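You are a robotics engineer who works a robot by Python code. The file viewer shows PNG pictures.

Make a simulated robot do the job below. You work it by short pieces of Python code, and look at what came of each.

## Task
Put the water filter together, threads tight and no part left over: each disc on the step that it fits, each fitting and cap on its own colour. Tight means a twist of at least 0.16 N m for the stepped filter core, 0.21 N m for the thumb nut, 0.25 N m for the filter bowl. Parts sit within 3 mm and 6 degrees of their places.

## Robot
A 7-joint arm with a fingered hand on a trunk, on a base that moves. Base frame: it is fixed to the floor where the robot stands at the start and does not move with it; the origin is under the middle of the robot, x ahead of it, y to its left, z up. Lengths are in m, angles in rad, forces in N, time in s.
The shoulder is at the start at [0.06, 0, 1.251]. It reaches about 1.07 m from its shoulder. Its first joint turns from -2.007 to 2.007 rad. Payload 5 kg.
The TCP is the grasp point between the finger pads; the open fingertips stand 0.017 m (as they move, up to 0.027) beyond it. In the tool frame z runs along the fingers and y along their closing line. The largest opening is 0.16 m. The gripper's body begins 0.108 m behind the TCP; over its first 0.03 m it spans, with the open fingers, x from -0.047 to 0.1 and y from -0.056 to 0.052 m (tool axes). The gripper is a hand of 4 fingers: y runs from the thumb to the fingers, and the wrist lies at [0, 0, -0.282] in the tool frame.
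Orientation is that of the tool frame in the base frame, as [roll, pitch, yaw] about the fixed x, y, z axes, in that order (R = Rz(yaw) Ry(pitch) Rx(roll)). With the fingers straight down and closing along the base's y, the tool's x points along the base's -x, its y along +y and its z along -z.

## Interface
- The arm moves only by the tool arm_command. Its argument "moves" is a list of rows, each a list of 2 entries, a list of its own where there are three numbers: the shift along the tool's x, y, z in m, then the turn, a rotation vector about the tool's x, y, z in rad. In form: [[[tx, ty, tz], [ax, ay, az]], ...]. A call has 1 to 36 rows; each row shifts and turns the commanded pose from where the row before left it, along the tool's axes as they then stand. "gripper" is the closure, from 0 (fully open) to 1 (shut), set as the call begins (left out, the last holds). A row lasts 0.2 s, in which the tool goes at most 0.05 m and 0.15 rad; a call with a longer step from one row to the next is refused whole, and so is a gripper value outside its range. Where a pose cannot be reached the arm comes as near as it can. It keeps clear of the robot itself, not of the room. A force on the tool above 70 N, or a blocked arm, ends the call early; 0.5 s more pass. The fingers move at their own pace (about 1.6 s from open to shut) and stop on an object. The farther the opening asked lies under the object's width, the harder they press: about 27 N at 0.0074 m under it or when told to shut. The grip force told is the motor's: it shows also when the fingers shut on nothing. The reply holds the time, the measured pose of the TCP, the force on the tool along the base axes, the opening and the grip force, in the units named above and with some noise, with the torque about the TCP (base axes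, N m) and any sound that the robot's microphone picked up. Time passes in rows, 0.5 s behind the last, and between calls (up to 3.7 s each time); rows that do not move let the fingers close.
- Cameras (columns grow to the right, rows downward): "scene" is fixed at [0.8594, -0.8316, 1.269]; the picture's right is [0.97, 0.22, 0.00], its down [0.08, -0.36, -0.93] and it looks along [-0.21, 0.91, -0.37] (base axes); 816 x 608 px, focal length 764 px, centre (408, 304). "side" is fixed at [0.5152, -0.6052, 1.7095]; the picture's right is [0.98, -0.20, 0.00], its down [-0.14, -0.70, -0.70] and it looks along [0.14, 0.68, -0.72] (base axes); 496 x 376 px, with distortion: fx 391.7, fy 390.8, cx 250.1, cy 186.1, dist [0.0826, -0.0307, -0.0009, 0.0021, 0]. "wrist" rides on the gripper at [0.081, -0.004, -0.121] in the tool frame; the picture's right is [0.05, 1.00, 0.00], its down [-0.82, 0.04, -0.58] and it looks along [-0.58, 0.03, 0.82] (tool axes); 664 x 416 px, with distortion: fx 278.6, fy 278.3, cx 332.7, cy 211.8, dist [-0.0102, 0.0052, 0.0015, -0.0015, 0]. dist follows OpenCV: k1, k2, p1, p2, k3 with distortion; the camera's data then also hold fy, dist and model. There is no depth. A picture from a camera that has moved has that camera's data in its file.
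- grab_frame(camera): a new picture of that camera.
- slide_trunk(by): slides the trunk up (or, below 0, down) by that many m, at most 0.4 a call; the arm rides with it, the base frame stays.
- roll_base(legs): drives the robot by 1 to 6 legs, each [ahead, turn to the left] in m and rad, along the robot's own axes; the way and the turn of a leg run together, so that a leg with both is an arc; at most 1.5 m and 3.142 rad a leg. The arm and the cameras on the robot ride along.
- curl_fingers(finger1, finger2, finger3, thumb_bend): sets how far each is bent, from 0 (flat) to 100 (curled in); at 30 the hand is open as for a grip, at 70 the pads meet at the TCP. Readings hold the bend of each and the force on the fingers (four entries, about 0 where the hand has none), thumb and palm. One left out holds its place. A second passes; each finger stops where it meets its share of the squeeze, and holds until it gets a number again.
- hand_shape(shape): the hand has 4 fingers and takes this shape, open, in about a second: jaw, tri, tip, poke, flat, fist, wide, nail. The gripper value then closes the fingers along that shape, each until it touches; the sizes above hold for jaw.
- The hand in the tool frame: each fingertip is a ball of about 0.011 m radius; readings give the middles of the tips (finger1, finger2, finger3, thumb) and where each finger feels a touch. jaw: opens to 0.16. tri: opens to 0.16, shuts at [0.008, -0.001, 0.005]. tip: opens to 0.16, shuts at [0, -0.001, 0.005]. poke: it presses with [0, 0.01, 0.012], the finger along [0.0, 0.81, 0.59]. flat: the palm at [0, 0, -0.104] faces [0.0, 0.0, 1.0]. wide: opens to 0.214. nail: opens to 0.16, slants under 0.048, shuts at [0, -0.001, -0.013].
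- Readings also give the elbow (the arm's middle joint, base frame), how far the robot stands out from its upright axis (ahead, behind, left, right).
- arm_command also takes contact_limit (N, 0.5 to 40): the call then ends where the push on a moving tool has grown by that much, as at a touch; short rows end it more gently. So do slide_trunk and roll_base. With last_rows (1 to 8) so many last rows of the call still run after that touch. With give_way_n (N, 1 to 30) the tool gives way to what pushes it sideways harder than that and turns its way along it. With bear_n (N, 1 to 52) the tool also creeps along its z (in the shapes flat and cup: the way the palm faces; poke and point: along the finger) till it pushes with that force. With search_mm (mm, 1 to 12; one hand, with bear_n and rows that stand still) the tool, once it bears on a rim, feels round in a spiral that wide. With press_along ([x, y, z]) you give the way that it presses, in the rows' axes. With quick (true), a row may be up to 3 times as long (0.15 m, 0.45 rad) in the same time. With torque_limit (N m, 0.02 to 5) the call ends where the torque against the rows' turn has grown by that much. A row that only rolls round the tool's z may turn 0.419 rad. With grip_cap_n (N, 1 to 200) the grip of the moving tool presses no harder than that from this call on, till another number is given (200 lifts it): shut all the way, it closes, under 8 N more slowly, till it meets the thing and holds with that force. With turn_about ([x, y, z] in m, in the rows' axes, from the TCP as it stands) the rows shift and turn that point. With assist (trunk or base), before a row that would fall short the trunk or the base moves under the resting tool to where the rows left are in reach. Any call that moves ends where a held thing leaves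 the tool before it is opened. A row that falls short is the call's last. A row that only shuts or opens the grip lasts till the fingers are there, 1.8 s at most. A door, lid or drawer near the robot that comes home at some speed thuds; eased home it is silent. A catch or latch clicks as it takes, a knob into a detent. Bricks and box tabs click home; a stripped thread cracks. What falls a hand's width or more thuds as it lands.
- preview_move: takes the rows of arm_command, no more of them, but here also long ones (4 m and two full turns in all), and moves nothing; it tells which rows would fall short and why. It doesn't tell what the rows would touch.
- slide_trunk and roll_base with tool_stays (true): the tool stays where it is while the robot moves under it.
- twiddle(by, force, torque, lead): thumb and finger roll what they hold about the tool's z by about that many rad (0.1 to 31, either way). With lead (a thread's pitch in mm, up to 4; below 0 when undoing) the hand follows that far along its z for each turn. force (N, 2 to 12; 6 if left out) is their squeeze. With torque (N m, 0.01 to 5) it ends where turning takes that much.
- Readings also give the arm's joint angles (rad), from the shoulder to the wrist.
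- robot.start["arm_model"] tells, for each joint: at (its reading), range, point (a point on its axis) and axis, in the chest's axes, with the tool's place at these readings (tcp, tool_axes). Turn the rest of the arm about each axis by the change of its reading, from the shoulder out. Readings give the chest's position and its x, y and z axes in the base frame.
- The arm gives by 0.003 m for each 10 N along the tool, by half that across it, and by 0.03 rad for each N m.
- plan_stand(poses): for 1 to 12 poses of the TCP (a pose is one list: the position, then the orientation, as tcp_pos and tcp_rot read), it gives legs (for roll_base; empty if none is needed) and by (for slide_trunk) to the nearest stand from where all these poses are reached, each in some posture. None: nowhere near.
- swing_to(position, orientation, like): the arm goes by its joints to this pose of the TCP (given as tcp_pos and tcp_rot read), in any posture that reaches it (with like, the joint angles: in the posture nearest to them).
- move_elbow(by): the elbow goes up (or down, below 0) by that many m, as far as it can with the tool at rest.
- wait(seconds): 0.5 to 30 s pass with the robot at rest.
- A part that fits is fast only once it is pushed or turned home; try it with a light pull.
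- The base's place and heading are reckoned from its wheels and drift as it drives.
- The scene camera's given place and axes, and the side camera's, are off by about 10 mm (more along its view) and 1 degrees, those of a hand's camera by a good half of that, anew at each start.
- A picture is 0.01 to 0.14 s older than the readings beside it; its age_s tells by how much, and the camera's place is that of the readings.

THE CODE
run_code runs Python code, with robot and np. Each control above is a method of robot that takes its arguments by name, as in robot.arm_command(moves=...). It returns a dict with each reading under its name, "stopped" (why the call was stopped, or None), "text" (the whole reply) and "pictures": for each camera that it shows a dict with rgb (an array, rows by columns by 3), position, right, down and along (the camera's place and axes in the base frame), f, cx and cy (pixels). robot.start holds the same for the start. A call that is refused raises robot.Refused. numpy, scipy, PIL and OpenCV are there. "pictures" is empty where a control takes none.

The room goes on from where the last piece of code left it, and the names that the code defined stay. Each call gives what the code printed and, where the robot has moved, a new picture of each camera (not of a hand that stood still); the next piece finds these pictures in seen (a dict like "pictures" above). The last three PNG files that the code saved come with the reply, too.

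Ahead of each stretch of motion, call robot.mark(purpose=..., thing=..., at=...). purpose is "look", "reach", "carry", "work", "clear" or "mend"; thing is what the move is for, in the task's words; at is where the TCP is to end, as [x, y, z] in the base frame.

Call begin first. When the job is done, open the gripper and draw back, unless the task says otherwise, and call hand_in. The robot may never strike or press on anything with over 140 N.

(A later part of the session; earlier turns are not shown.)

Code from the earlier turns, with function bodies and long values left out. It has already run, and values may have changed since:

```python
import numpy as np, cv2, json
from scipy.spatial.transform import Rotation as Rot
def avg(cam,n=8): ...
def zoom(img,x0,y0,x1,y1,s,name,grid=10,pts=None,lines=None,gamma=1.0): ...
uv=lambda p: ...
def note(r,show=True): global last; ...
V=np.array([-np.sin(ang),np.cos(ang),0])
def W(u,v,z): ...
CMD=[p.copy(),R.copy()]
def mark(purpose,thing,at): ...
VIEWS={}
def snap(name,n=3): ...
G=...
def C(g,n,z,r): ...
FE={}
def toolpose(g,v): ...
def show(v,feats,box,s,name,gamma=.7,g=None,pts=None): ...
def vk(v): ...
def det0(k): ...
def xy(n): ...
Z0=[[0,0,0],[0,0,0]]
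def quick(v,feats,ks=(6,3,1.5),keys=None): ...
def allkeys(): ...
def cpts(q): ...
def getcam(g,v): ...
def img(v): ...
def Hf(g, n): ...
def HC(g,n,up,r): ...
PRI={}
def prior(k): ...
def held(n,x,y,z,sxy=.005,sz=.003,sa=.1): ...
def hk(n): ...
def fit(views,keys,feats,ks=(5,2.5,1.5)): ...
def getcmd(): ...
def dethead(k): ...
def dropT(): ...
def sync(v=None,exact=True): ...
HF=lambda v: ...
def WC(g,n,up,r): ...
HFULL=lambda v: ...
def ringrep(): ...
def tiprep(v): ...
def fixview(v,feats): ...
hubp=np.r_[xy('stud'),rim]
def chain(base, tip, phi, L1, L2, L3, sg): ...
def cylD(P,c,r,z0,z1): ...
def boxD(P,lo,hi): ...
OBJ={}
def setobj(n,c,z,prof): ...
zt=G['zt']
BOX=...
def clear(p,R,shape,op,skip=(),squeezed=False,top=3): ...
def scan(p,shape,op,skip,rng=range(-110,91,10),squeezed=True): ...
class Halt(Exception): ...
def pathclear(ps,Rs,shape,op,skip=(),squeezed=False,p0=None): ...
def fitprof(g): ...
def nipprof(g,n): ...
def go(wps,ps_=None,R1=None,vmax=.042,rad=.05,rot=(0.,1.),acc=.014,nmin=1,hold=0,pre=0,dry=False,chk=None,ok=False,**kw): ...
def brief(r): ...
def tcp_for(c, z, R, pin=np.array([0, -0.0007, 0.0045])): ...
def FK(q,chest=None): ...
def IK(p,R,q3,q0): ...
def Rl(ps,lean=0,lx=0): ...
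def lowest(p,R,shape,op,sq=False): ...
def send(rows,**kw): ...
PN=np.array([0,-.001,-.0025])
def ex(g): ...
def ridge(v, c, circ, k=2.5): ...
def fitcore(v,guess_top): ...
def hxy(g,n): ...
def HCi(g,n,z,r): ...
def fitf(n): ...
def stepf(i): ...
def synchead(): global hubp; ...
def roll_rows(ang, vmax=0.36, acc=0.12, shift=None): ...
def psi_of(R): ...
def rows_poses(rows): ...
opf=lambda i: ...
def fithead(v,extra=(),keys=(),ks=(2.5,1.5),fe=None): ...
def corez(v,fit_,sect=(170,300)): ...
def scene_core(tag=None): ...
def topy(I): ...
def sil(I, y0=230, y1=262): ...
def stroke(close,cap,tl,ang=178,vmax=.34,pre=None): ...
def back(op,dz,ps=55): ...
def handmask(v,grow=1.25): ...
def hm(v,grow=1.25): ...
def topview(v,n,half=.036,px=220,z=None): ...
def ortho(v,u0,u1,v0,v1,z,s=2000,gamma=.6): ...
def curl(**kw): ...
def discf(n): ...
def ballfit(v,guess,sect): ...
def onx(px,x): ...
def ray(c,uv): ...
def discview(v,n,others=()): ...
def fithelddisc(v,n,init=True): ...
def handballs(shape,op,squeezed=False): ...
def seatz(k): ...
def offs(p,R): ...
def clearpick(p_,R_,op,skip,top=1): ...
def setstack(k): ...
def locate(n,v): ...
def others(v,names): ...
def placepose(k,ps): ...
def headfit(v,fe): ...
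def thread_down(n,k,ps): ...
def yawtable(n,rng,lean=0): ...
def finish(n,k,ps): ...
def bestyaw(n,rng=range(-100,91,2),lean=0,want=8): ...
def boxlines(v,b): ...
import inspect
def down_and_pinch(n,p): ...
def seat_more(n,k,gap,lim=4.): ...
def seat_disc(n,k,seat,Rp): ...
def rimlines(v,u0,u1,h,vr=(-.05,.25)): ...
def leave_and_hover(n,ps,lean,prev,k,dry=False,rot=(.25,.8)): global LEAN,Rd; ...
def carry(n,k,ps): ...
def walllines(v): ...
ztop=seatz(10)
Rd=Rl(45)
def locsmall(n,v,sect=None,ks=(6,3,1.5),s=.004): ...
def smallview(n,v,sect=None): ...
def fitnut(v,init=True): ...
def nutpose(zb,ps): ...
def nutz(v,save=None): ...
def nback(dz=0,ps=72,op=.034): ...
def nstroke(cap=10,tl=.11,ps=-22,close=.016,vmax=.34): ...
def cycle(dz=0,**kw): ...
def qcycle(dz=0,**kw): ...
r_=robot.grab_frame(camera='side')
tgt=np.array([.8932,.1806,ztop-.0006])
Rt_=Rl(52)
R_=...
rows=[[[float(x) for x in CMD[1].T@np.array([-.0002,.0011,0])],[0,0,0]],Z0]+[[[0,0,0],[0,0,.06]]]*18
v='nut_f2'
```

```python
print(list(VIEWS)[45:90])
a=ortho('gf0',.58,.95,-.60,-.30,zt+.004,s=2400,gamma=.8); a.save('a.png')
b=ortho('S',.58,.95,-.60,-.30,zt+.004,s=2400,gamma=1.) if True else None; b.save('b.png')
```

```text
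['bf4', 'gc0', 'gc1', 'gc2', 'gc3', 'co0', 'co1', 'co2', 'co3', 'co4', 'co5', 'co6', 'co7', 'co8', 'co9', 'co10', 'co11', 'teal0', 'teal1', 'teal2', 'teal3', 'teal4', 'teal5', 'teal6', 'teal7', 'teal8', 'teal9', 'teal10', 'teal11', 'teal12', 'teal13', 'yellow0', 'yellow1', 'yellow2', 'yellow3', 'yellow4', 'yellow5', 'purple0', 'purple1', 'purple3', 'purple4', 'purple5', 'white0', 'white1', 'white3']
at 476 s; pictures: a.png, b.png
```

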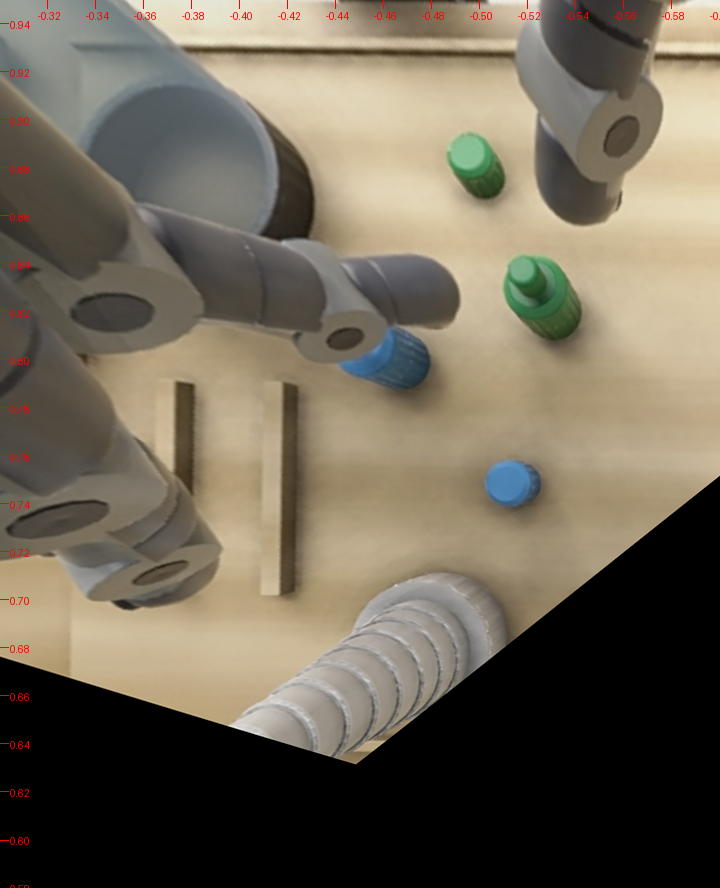

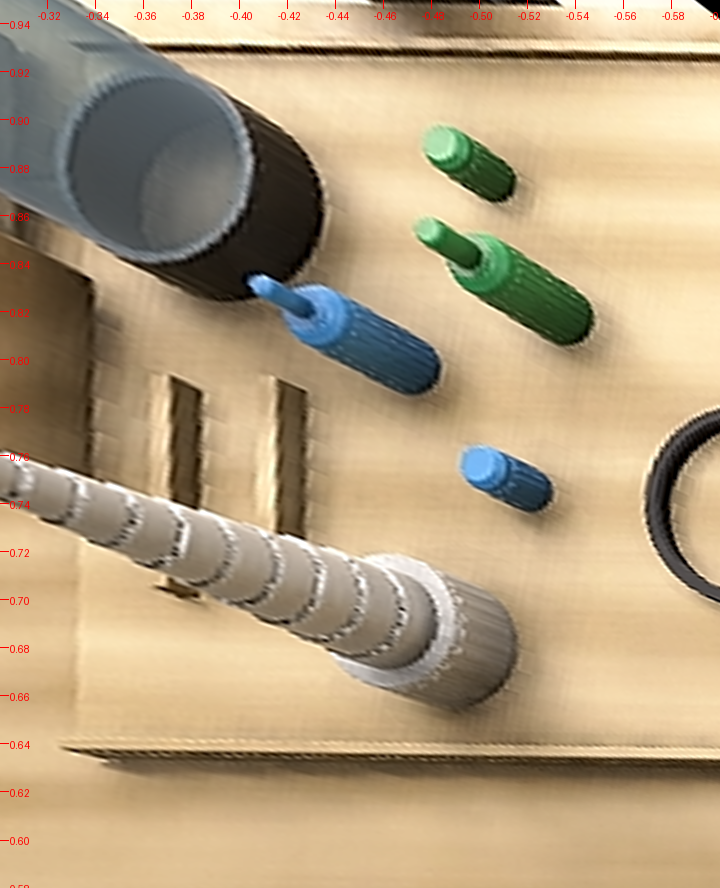

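```python
BOX.pop('rails',None)
BOX['railA']=((.701,-.421,0),(.792,-.412,zt+.008)); BOX['railB']=((.701,-.378,0),(.792,-.368,zt+.008))
BOX['rimF2']=((.634,-.70,0),(.642,-.33,zt+.004)); BOX['rimB2']=((.926,-.70,0),(.934,-.33,zt+.004))
setobj('nutS',hubp[:2],ztop,[(.015,0,.012)])
CAPP=[(.0087,0,.0156)]; setobj('bcap',xy('bcap'),zt,CAPP); setobj('gcap',xy('gcap'),zt,CAPP)
print(uv(np.r_[xy('bcap'),0]),uv(np.r_[xy('gcap'),0]),uv(np.r_[hxy(G,'bport'),0]),uv(np.r_[hxy(G,'gport'),0]))
for ps in range(36,70,4):
    R_=Rl(ps); print('pick',ps,[(float(a),b,c) for a,b,c in clearpick(tcp_for(xy('bcap'),zt,R_,PN),R_,.028,['bcap'],3)])
for ps in range(0,95,8):
    R_=Rl(ps); pp=tcp_for(hxy(G,'bport'),G['zh']+.029,R_,PN); print('place',ps,clear(pp,R_,'nail2',.014,['bfit'],True,3),clear(pp,R_,'nail2',.028,['bfit'],False,1))
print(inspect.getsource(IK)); print([ (k,round(G[k],5)) for k in G if 'cap' in k or k.startswith(('fit','m_','gf','bf'))]); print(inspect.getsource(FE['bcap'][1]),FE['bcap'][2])
```

```text
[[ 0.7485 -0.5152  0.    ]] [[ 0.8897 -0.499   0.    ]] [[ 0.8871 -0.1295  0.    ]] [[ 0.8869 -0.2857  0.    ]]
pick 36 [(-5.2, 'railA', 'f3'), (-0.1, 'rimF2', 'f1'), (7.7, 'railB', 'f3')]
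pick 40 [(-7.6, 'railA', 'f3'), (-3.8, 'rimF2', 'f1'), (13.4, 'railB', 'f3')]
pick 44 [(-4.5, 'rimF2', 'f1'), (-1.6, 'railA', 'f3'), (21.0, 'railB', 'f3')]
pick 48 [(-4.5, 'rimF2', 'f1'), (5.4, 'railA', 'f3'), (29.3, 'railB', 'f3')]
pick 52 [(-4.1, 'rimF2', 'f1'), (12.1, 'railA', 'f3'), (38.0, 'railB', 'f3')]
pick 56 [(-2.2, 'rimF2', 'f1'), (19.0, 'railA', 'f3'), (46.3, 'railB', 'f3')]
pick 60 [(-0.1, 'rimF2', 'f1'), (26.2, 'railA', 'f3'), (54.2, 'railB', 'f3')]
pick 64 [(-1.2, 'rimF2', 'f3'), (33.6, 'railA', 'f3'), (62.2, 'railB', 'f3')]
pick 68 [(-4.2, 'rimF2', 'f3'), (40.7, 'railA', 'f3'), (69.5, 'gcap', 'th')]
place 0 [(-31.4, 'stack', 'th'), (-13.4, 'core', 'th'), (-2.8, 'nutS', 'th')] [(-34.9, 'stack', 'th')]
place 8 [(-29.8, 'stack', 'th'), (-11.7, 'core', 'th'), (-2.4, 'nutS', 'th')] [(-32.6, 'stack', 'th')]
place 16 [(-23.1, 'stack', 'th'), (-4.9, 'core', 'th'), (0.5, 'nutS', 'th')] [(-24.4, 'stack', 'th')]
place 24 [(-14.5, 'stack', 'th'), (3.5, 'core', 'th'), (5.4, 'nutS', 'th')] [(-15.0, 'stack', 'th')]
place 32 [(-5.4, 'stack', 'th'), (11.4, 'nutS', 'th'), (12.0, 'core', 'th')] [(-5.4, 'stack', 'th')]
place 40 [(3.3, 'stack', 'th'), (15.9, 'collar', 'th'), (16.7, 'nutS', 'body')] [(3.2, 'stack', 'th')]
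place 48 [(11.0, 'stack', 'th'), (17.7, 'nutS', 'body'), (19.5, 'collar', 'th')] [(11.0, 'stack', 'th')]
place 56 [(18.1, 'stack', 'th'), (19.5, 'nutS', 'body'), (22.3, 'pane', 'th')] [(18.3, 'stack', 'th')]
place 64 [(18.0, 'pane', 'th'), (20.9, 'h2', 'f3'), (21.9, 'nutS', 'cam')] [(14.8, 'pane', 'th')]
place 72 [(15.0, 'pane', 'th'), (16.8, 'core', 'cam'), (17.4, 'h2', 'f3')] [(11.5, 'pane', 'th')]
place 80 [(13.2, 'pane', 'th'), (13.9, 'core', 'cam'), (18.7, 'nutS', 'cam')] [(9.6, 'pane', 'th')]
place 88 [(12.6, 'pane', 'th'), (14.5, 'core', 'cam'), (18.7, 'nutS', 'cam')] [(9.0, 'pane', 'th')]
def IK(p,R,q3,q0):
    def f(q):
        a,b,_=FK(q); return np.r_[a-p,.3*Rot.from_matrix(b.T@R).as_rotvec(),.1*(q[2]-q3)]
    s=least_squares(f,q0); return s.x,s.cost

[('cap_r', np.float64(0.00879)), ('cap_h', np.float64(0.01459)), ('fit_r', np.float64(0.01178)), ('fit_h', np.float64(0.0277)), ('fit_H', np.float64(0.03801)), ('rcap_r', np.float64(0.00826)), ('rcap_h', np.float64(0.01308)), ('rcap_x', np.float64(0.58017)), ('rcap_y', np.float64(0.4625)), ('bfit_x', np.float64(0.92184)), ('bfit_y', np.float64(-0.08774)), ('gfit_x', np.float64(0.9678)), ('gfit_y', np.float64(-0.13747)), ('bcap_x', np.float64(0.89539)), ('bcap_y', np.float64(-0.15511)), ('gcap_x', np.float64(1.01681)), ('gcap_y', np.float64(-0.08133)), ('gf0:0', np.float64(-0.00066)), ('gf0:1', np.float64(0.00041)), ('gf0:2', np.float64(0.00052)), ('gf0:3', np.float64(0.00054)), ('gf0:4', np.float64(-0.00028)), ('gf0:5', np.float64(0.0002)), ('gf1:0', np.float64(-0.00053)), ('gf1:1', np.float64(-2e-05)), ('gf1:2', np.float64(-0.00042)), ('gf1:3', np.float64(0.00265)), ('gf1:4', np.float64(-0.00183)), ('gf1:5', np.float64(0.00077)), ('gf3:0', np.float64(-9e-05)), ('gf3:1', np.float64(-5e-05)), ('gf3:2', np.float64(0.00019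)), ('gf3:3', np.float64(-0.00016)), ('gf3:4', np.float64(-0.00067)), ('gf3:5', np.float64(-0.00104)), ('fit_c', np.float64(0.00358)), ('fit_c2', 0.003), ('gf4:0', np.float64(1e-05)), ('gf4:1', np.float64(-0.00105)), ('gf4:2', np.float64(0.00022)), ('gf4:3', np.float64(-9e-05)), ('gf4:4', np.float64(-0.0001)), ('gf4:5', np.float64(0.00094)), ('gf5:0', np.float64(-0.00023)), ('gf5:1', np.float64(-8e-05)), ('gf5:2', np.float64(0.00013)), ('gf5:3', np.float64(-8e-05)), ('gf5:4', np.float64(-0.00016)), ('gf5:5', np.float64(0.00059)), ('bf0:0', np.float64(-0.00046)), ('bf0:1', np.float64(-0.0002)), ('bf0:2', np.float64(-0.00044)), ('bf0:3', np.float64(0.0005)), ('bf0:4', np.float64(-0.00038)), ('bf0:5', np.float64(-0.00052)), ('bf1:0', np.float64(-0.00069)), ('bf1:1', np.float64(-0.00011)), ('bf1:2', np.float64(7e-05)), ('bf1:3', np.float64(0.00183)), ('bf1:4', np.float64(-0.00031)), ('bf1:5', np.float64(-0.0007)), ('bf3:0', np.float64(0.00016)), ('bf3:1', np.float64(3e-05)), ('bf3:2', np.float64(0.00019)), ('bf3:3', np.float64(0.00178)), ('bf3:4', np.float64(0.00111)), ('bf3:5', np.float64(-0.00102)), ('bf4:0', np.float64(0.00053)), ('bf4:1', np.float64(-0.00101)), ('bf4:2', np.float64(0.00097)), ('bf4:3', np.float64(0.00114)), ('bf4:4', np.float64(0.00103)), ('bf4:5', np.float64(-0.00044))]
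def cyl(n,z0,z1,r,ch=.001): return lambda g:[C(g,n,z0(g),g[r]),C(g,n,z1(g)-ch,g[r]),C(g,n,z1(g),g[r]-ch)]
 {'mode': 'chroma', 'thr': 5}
at 476 s; pictures: none, as the robot has not moved
```

```python
CMD[:]=getcmd()
def captrip(ps,lx,dry=True):
    global Rd
    Rd=Rl(ps,0,lx); pd=tcp_for(xy('bcap'),zt,Rd,PN); hov=pd+[0,0,.024]
    up=np.r_[CMD[0][:2],1.012]; wp=[up,W(.775,-.33,1.005),hov+[0,0,.05],hov]
    print(ps,[(float(a),b,c) for a,b,c in clearpick(pd,Rd,.028,['bcap'],2)])
    go(wp,R1=Rd,rot=(.2,.85),rad=.04,vmax=.042,acc=.011,dry=dry,chk=('nail2',.034,['stack','collar','core'],False)); return pd
for ps in (48,52,56,60): captrip(ps,-2)
```

```text
48 [(-0.1, 'rimF2', 'f1'), (5.2, 'railA', 'f3')]
14 rows; clearance [(2.4, 'nutS', 'f2', 1), (15.6, 'bcap', 'th', 14), (23.9, 'rimF2', 'f1', 14), (25.9, 'bowl', 'th', 8)]
every row is in reach
52 [(0.1, 'rimF2', 'f1'), (11.9, 'railA', 'f3')]
14 rows; clearance [(2.4, 'nutS', 'f2', 1), (15.6, 'bcap', 'th', 14), (23.9, 'rimF2', 'f1', 14), (24.7, 'bowl', 'th', 8)]
every row is in reach
56 [(1.2, 'rimF2', 'f1'), (18.9, 'railA', 'f3')]
14 rows; clearance [(2.4, 'nutS', 'f2', 1), (15.6, 'bcap', 'th', 14), (23.2, 'bowl', 'th', 8), (24.3, 'rimF2', 'f1', 14)]
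every row is in reach
60 [(2.7, 'rimF2', 'f1'), (26.1, 'railA', 'f3')]
14 rows; clearance [(2.4, 'nutS', 'f2', 1), (15.6, 'bcap', 'th', 14), (21.8, 'bowl', 'th', 8), (24.8, 'rimF2', 'f1', 14)]
every row is in reach
at 476 s; pictures: scene, wrist, side
```

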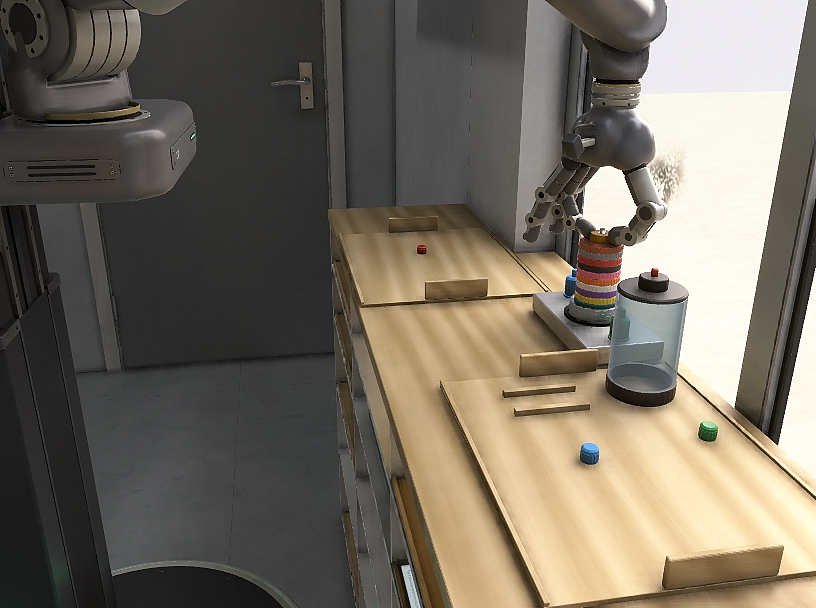

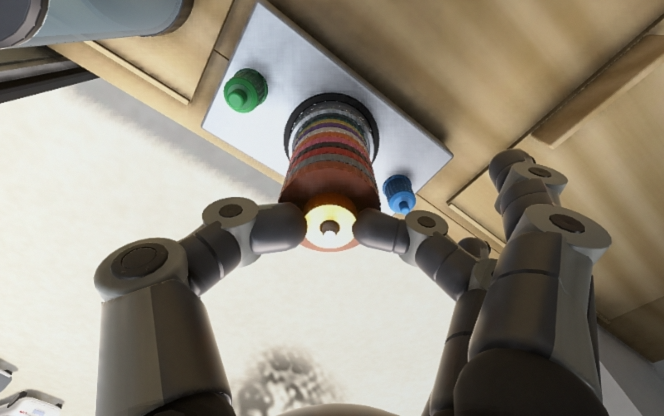

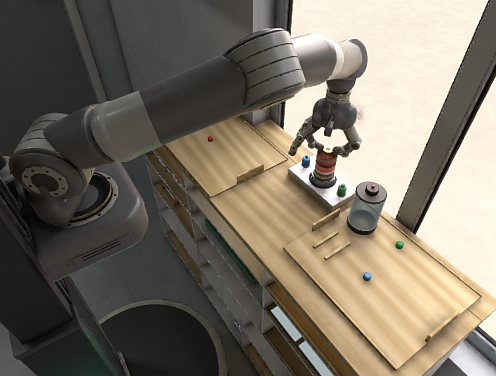

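```python
Rd=Rl(54,0,-2); pd=tcp_for(xy('bcap'),zt,Rd,PN); hov=pd+[0,0,.024]
q0=np.array(last['joint angles']); print([IK(pd,Rd,q3,q0)[0].round(2) for q3 in (q0[2],1.2,.8)])
up=np.r_[CMD[0][:2],1.022]; wp=[up,W(.775,-.33,1.005),hov+[0,0,.05],hov]
mark('clear','thumb nut',up)
r=send([Z0],gripper=1-.036/.16)
if max(last['finger forces'])>1.5: raise Halt('still touching')
mark('reach','blue cap',pd)
go(wp,R1=Rd,rot=(.2,.85),rad=.035,vmax=.042,acc=.011,chk=('nail2',.036,['stack','collar'],False))
G['cap_h']=.0156
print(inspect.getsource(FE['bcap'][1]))
p,R=locsmall('bcap','bc0'); show('bc0',['bcap'],(270,150,390,260),7,'a.png');
```

```text
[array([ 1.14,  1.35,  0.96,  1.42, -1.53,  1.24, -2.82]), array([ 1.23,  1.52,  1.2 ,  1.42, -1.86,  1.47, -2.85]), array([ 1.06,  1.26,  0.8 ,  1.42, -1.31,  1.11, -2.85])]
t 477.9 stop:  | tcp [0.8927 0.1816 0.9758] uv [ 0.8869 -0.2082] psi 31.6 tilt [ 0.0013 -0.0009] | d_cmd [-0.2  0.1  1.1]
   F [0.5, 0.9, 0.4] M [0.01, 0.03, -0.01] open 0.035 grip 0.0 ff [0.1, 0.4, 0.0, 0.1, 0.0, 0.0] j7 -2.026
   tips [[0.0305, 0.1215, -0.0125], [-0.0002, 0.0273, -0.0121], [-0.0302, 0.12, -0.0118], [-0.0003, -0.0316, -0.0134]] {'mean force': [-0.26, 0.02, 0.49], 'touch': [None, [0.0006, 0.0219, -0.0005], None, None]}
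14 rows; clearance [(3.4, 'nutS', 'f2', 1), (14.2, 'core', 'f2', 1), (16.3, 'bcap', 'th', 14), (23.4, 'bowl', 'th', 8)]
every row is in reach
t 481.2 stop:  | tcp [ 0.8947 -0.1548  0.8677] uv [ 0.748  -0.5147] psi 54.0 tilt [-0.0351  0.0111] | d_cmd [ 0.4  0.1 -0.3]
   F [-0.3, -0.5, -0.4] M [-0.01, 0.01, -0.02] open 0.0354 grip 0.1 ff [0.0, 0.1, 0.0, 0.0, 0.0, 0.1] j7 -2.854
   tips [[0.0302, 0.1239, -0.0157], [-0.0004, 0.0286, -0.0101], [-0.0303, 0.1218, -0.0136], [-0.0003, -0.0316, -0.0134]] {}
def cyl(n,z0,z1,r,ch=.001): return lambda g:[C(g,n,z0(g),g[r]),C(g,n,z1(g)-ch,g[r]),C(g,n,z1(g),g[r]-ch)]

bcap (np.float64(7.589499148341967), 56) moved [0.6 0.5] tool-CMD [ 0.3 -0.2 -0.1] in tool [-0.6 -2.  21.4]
at 481 s; pictures: scene, wrist, side, a.png
```

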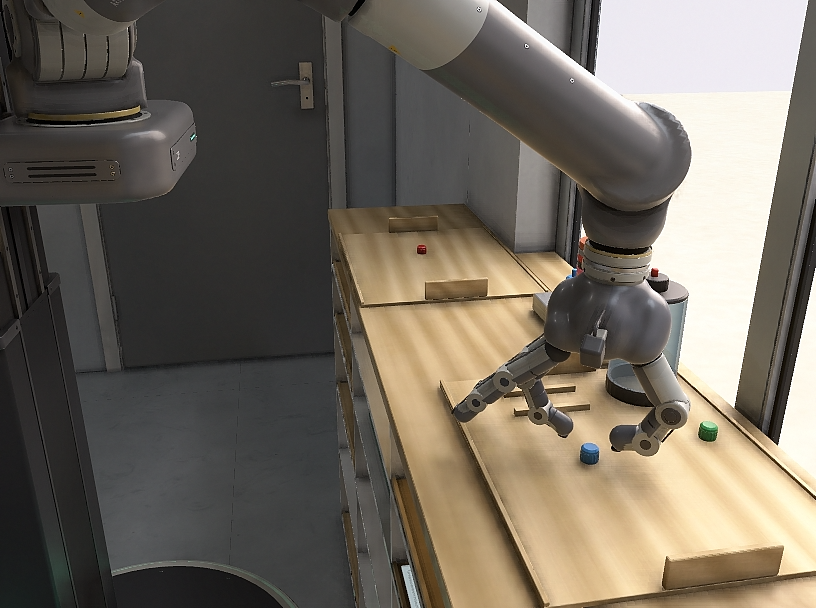

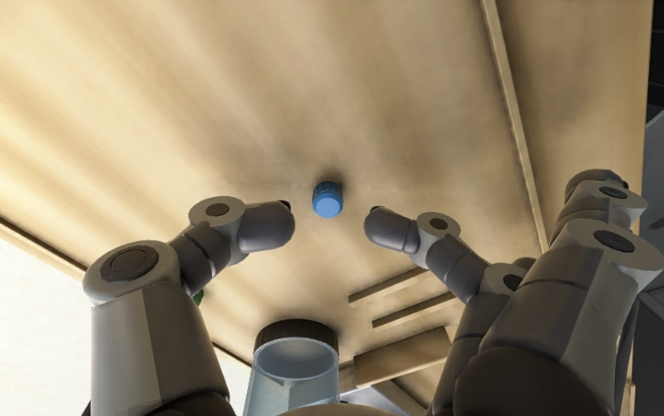

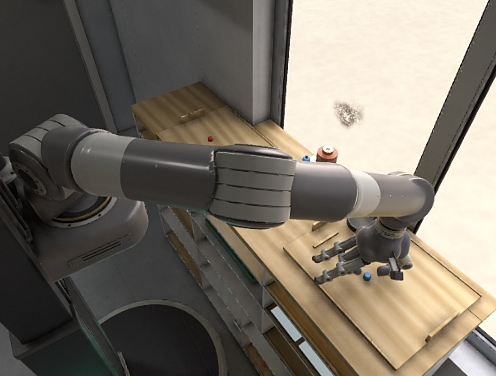

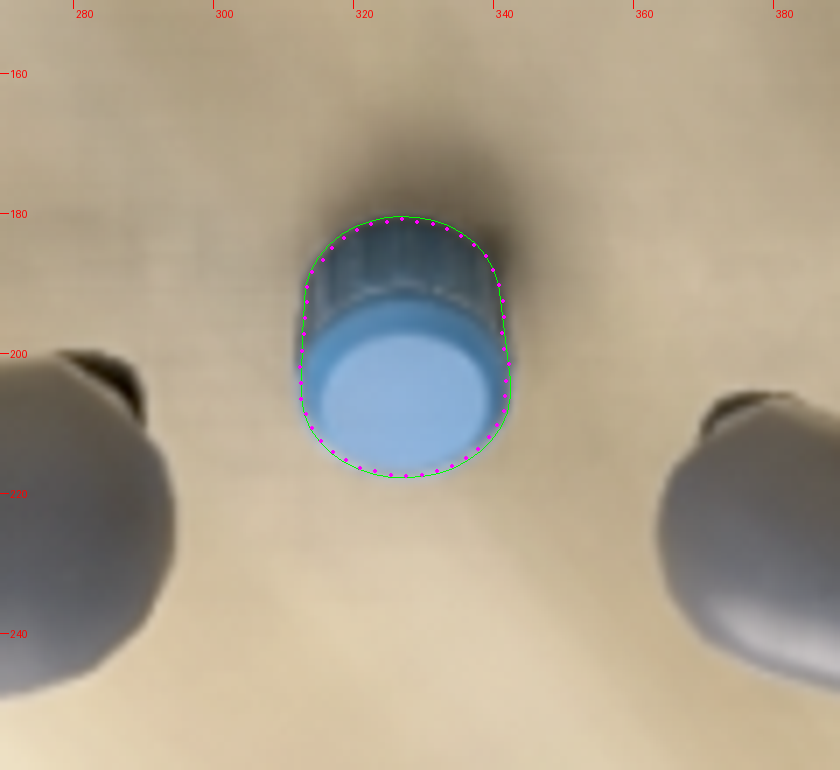

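```python
G['cap_s']=.0125; G['cap_tr']=.007; G['cap_r']=.0089
for n in('bcap','gcap'):
    FE[n]=('hull',(lambda n:lambda g:[C(g,n,zt,g['cap_r']),C(g,n,zt+g['cap_s'],g['cap_r']),C(g,n,zt+g['cap_h'],g['cap_tr'])])(n),{'mode':'chroma','thr':5})
    FE[n+'_t']=('hull',(lambda n:lambda g:[C(g,n,zt+g['cap_h'],g['cap_tr'])])(n),{'mode':'rgb'})
for k_,s_ in(('cap_s',.001),('cap_tr',.0005),('cap_r',.0004),('cap_h',.001)): PRI[k_]=(G[k_],s_)
o=fit(['bc0'],vk('bc0')+['bcap_x','bcap_y','cap_s','cap_tr','cap_r','cap_h'],[('bc0','bcap'),('bc0','bcap_t',[(150,390)])],ks=(2,1.5)); print(o[:2],{k:round(G[k]*1e3,2) for k in ('cap_s','cap_tr','cap_r','cap_h')})
p,R=toolpose(G,'bc0'); print((R.T@(np.r_[xy('bcap'),zt]-p)*1e3).round(1))
pd=tcp_for(xy('bcap'),zt,Rd,PN); CMD[0]=CMD[0]+(p-CMD[0])*[.8,.8,1]
r=go([pd+[0,0,.017],pd-[0,0,.002]],vmax=.004,acc=.004,rad=.002,contact_limit=3,gripper=1-.026/.16)
p,R,d=smallview('bcap','bc1'); show('bc1',['bcap','bcap_t'],(270,160,390,270),7,'a.png');
```

```text
(np.float64(3.3233731979477206), 79) {'cap_s': np.float64(13.43), 'cap_tr': np.float64(6.87), 'cap_r': np.float64(8.76), 'cap_h': np.float64(15.4)}
[-0.6 -2.1 20.6]
t 483.4 stop: stopped in row 7: the force on the tool changed by as much as was asked; the commanded pos | tcp [ 0.8954 -0.1554  0.8451] uv [ 0.7484 -0.5155] psi 54.0 tilt [-0.0325  0.0085] | d_cmd [ 0.4 -0.9  3.1]
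   F [-0.9, 0.1, 2.2] M [0.0, -0.03, 0.01] open 0.0261 grip 0.0 ff [0.1, 0.0, 0.1, 0.0, 1.7, 0.0] j7 -2.84
   tips [[0.0307, 0.1254, -0.015], [0.0002, 0.0234, -0.0114], [-0.03, 0.1237, -0.0138], [0.0001, -0.025, -0.0138]] {'touch': [None, None, None, [-0.0003, -0.0268, -0.001]]}
(np.float64(4.398510595717356), 54) tool-CMD [-0.7  0.2  0. ] in tool [-0.7 -1.2 -1.4]
at 483 s; pictures: scene, wrist, side, a.png
```

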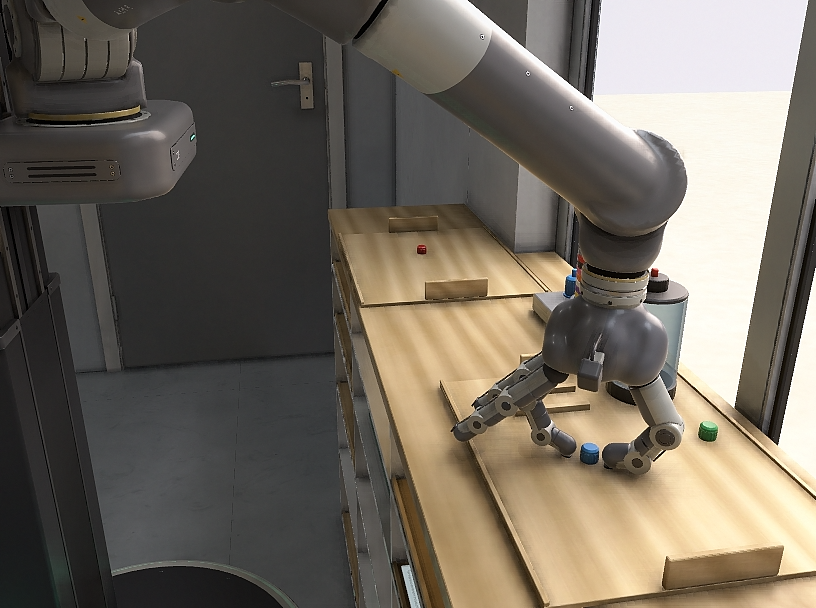

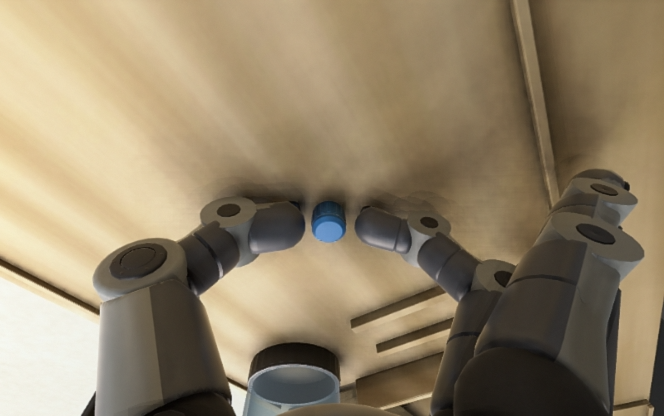

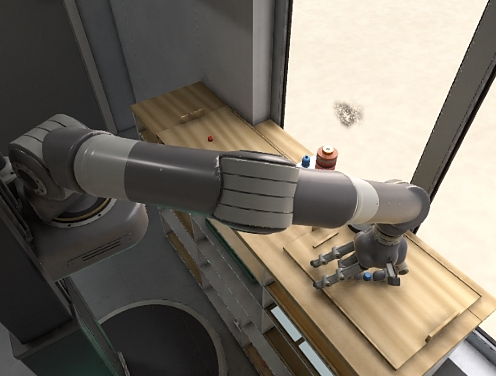

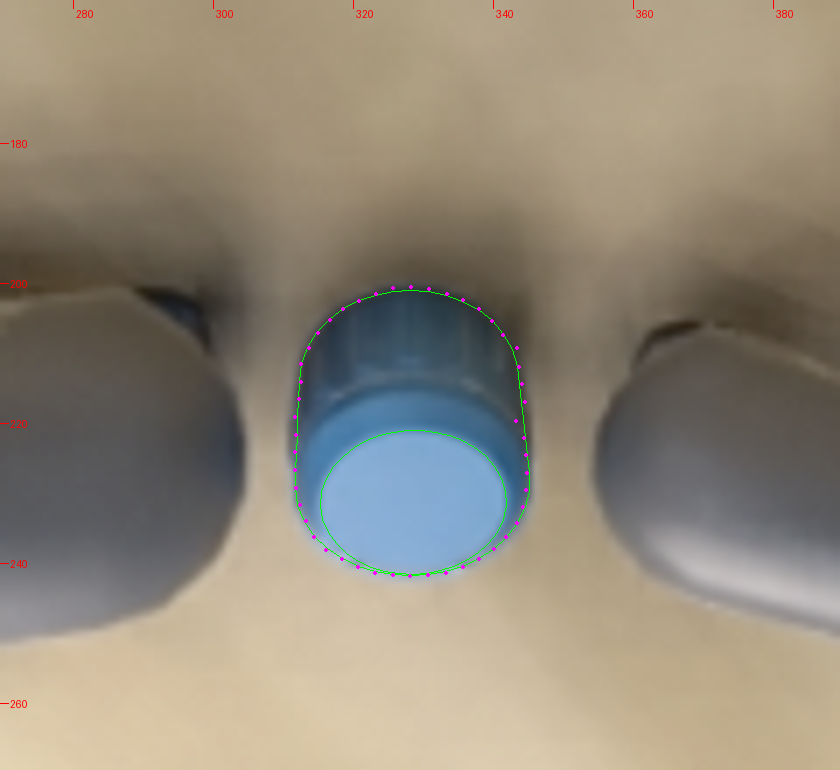

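```python
CMD[:]=getcmd()
r=send([[[-.0006,0,.0005],[0,0,0]],Z0,Z0],gripper=1-.003/.16,grip_cap_n=10)
snap('bc2'); zoom(img('bc2'),270,160,390,270,7,'a.png');
```

```text
t 485.3 stop:  | tcp [ 0.8923 -0.152   0.8456] uv [ 0.747  -0.5111] psi 54.0 tilt [-0.0523  0.0114] | d_cmd [-2.5  1.4  1. ]
   F [-3.2, 0.2, 5.6] M [0.1, 0.66, 0.03] open 0.0136 grip 9.5 ff [3.2, 7.9, 2.7, 0.0, 8.1, 0.0] j7 -2.861
   tips [[0.0299, 0.1148, -0.0054], [0.0, 0.016, -0.0114], [-0.0297, 0.1088, -0.0031], [-0.0001, -0.0201, -0.0145]] {'mean force': [-2.45, 0.31, 4.06], 'touch': [[0.0295, 0.1137, 0.0024], [0.0008, 0.0085, -0.0132], [-0.0299, 0.1082, 0.0054], [0.0004, -0.0099, -0.0143]]}
at 485 s; pictures: scene, wrist, side, a.png
```

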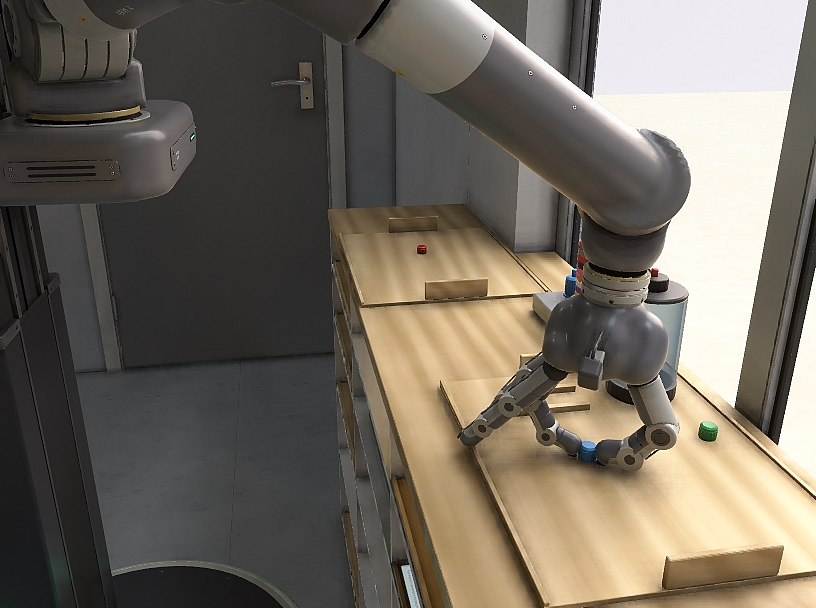

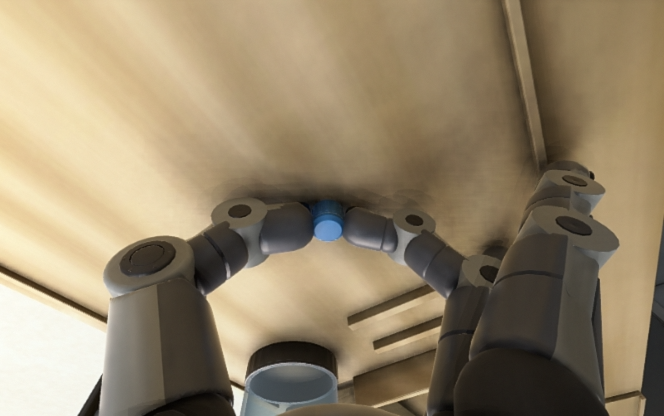

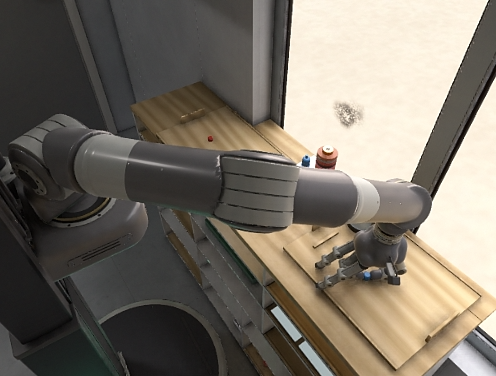

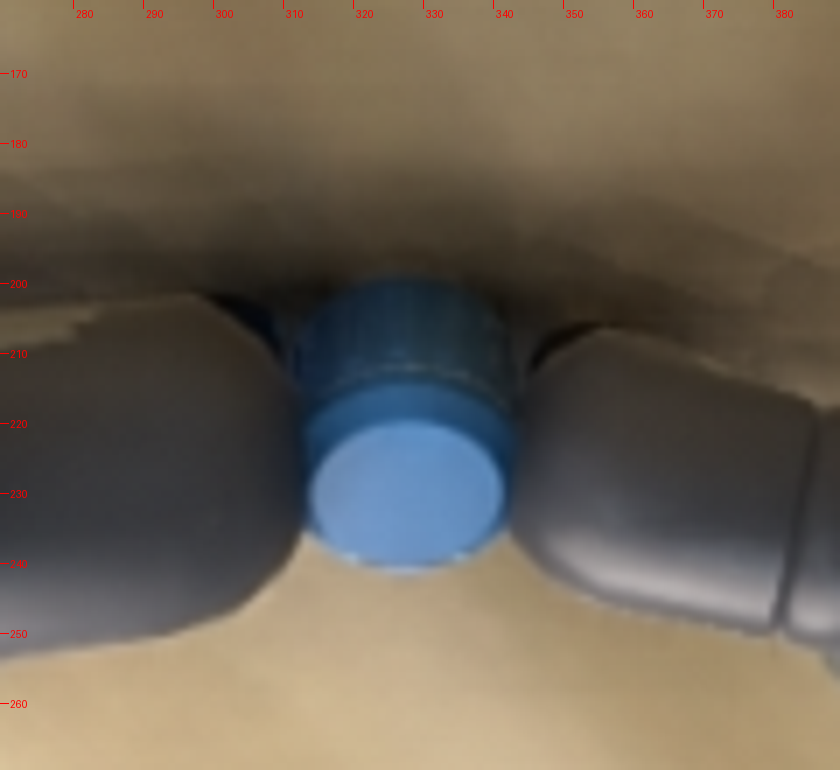

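```python
OBJ.pop('bcap',None)
mark('carry','blue cap',np.r_[hxy(G,'bport'),G['zh']+.027])
r=send([[list(CMD[1].T@np.array([0,0,z])),[0,0,0]] for z in(.003,.006,.008,.008,.006)])
def fitcap(v,init=None,sect=[(205,335),(55,125)],a0=0,b0=0):
    if init is not None:
        held('hw',*init,sxy=.002,sz=.0008,sa=.05); G['hw_a']=a0; G['hw_b']=b0; PRI['hw_a']=(a0,.05); PRI['hw_b']=(b0,.06)
    FE['hw']=('hull',lambda g:[HC(g,'hw',0,g['cap_r']),HC(g,'hw',g['cap_s'],g['cap_r']),HC(g,'hw',g['cap_h'],g['cap_tr'])],{'mode':'chroma','thr':4})
    FE['hw_t']=('hull',lambda g:[HC(g,'hw',g['cap_h'],g['cap_tr'])],{'mode':'rgb'})
    T='T'+v; o=fit([T],hk('hw'),[(T,'hw',sect),(T,'hw_t',[(150,390)])],ks=(3,2,1.5))
    print('held',o[:2],{k[3:]:(float(round(G[k]*1e3,2)),float(round(o[2][k]*1e3,2))) for k in o[2]})
    im=show(T,['hw','hw_t'],(290,180,370,260),9,None,gamma=.8); dropT(); return im
snap('bc3'); fitcap('bc3',(0,-.001,-.001),a0=.04).save('a.png')
q,_=avg('scene',6); zoom(q['rgb'],540,390,650,480,9,'b.png');
```

```text
t 486.8 stop:  | tcp [ 0.8946 -0.1536  0.8762] uv [ 0.7485 -0.5135] psi 54.0 tilt [-0.0327  0.0075] | d_cmd [-0.2 -0.2  0.6]
   F [-0.3, -0.9, 0.1] M [-0.01, 0.03, 0.01] open 0.0136 grip 10.5 ff [0.0, 7.9, 0.1, 0.1, 8.1, 0.1] j7 -2.855
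   tips [[0.0304, 0.1074, -0.0006], [0.0, 0.016, -0.0114], [-0.0296, 0.1005, 0.0036], [-0.0001, -0.0201, -0.0145]] {'touch': [None, [0.0012, 0.0081, -0.0135], None, [-0.0001, -0.0098, -0.0138]]}
held (np.float64(3.7751335355626106), 51) {'x': (-0.05, 0.35), 'y': (-1.7, 0.16), 'z': (-1.43, 0.45), 'a': (34.59, 11.05), 'b': (-6.17, 7.99)}
at 487 s; pictures: scene, wrist, side, a.png, b.png
```

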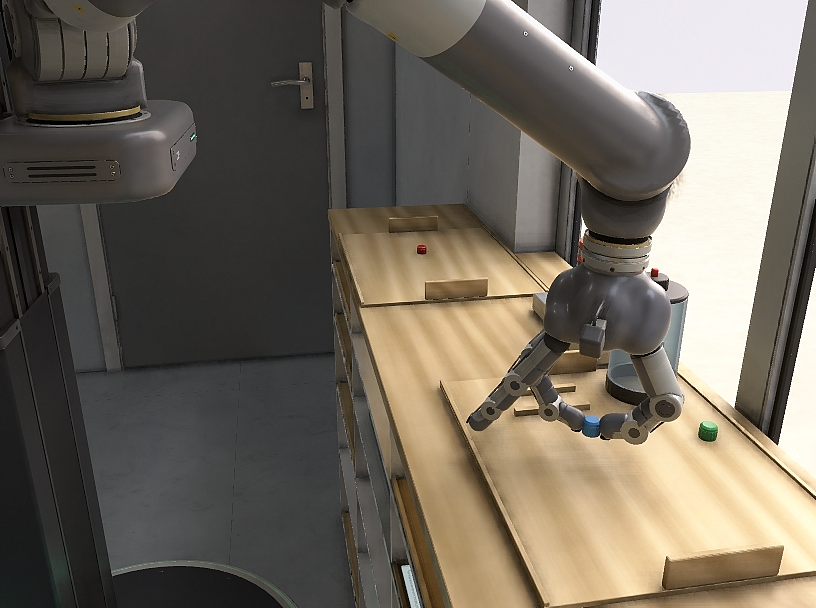

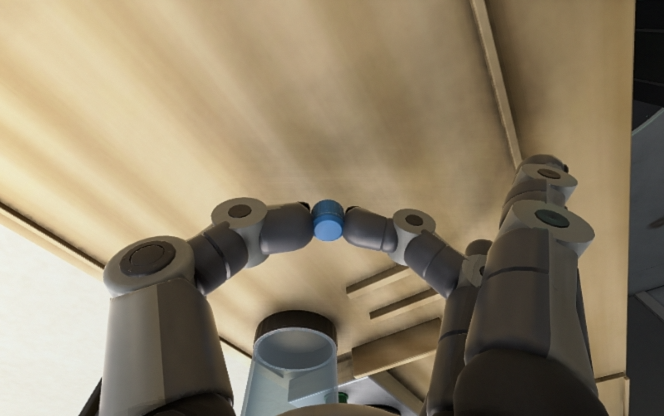

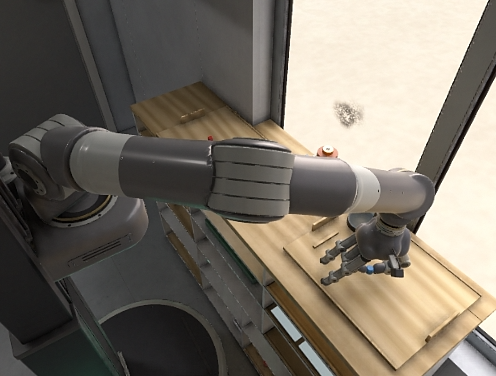

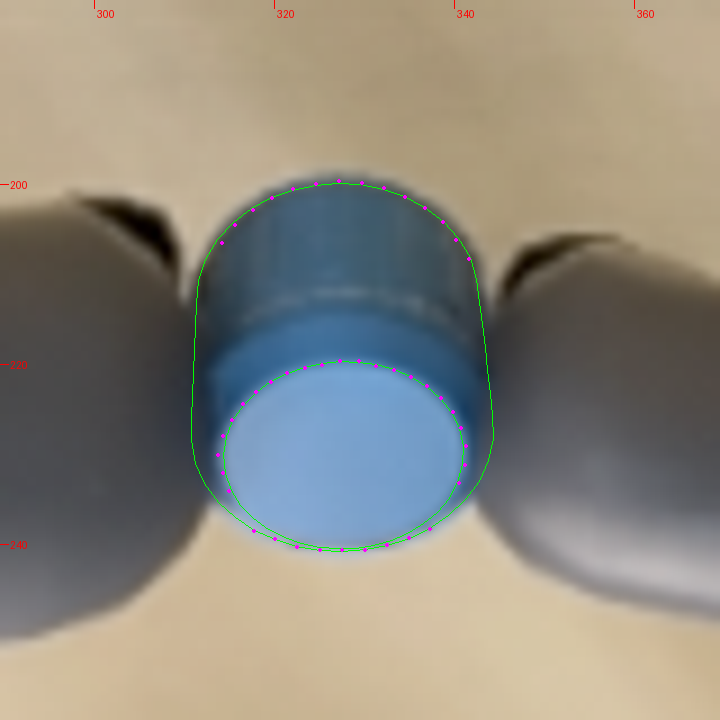

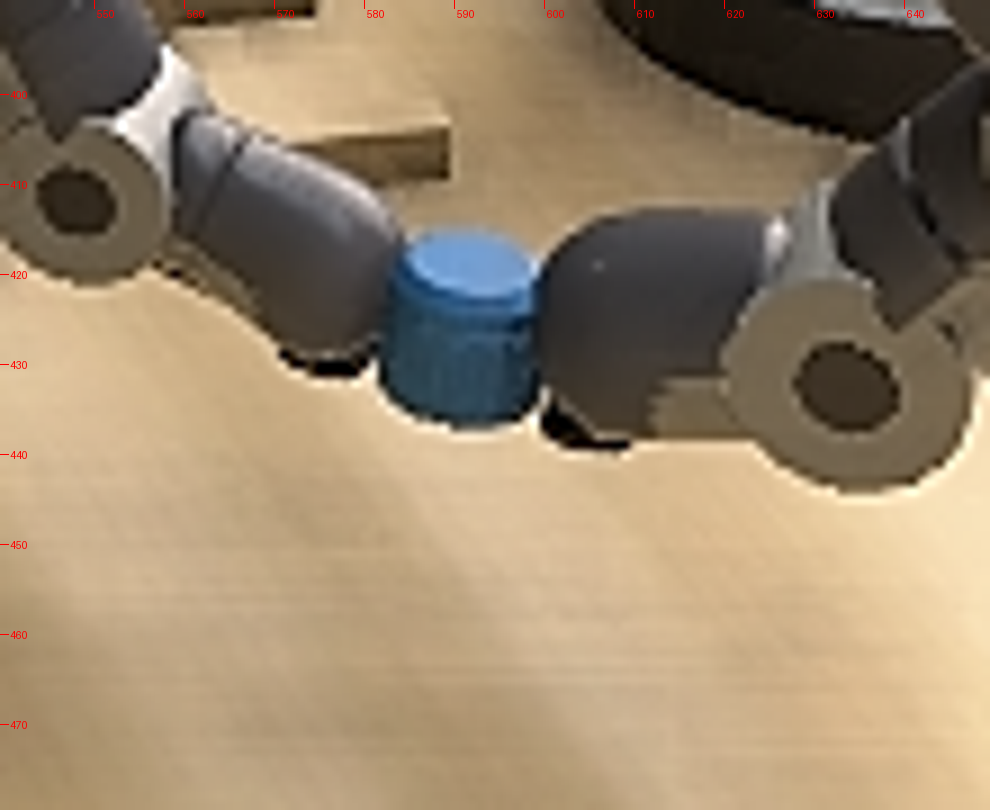

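```python
def cappose(xy_,zb,ps,f=1.):
    o_,Ro=Hf(G,'hw'); R=Rl(ps)@Ro.T; return np.r_[xy_[:2],zb]-R@o_,R
G['hw_b']=-.002
bp=np.array(hxy(G,'bport')[:2]); ntop=G['zh']+.039; nsh=G['zh']+.029
hovp,Rp=cappose(bp,ntop+.008,57)
wp=[CMD[0]+[0,0,.05]+.01*V,W(.765,-.30,.985),W(.875,-.118,1.005),hovp+[0,0,.035],hovp]
go(wp,R1=Rp,rot=(.1,.7),rad=.05,vmax=.04,acc=.01,chk=('nail2',.016,['bfit'],True),dry=True)
wp=[CMD[0]+[0,0,.05]+.01*V,W(.765,-.28,.98),W(.868,-.105,.99),hovp+[0,0,.035]+.004*V,hovp]
go(wp,R1=Rp,rot=(.1,.7),rad=.05,vmax=.04,acc=.01,chk=('nail2',.016,['bfit'],True),dry=True)
wp=[CMD[0]+[0,0,.05]+.01*V,W(.755,-.25,.95),W(.80,-.085,.95),W(.875,-.085,.945),hovp+[0,0,.012],hovp]
go(wp,R1=Rp,rot=(.1,.7),rad=.05,vmax=.04,acc=.01,chk=('nail2',.016,['bfit'],True),dry=True)
```

```text
17 rows; clearance [(10.8, 'core', 'th', 12), (14.2, 'nutS', 'th', 12), (17.0, 'railA', 'f3', 1), (17.2, 'bowl', 'th', 7)]
every row is in reach
17 rows; clearance [(5.6, 'nutS', 'th', 12), (8.7, 'core', 'th', 12), (14.2, 'bowl', 'th', 7), (14.6, 'stack', 'th', 12)]
every row is in reach
18 rows; clearance [(8.0, 'bowl', 'th', 7), (16.7, 'stack', 'th', 12), (16.9, 'railA', 'f3', 1), (18.1, 'rimF2', 'f1', 1)]
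every row is in reach
at 487 s; pictures: scene, wrist, side
```

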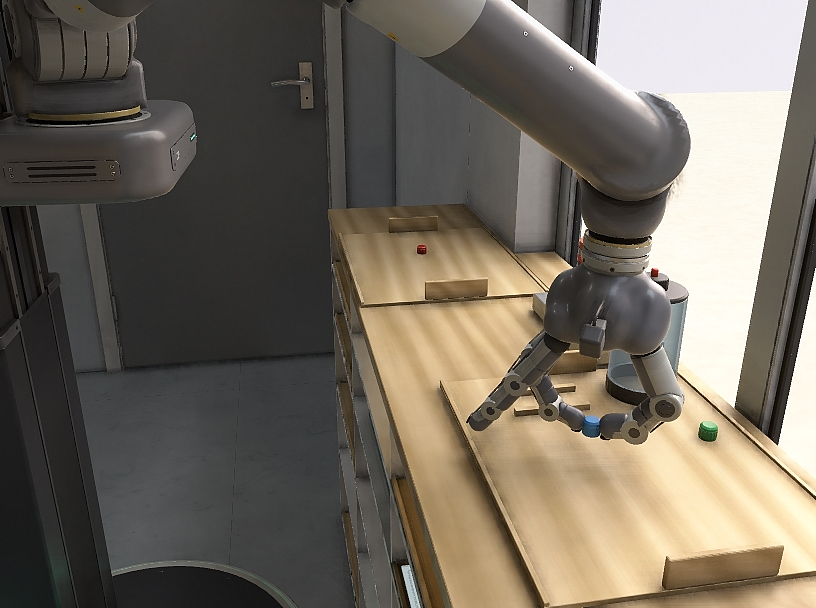

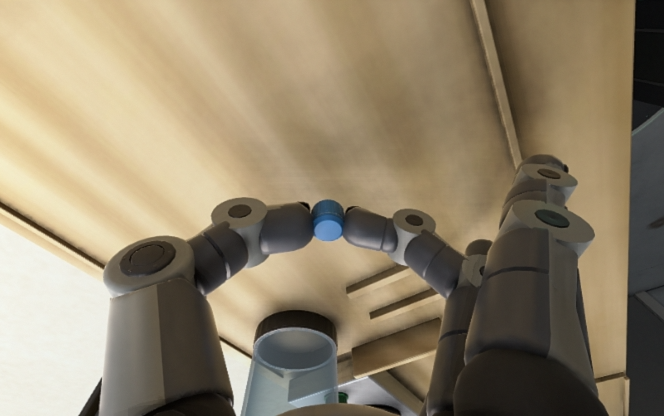

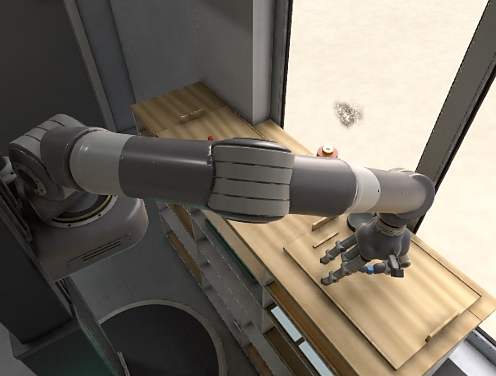

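```python
wp=[CMD[0]+[0,0,.06]+.008*V,W(.762,-.31,.992),W(.878,-.116,1.018),hovp+[0,0,.035],hovp]
go(wp,R1=Rp,rot=(.1,.7),rad=.045,vmax=.04,acc=.01,chk=('nail2',.016,['bfit'],True))
v='bc4'; snap(v); fitcap(v).save('a.png')
show(v,['mb','mb_t','rs','mg'],(150,0,480,270),4,'b.png');
```

```text
18 rows; clearance [(17.0, 'railA', 'f3', 1), (18.1, 'rimF2', 'f1', 1), (20.3, 'pane', 'th', 17), (20.6, 'core', 'th', 12)]
every row is in reach
t 490.8 stop:  | tcp [0.8579 0.2541 0.9128] uv [ 0.8856 -0.1278] psi 57.1 tilt [-0.0354  0.0041] | d_cmd [-0.4  0.7 -0.8]
   F [-0.2, -0.1, -0.3] M [-0.02, -0.01, -0.03] open 0.0136 grip 10.1 ff [0.1, 7.7, 0.0, 0.0, 7.9, 0.0] j7 -2.328
   tips [[0.0305, 0.1059, -0.0004], [0.0, 0.016, -0.0114], [-0.03, 0.0997, 0.003], [-0.0001, -0.0201, -0.0145]] {'touch': [None, [0.0012, 0.008, -0.013], None, [-0.0002, -0.01, -0.0141]]}
held (np.float64(8.876180889689675), 49) {'x': (0.55, 0.4), 'y': (-1.81, 0.17), 'z': (-1.84, 0.49), 'a': (33.6, 11.64), 'b': (6.67, 8.65)}
at 491 s; pictures: scene, wrist, side, a.png, b.png
```

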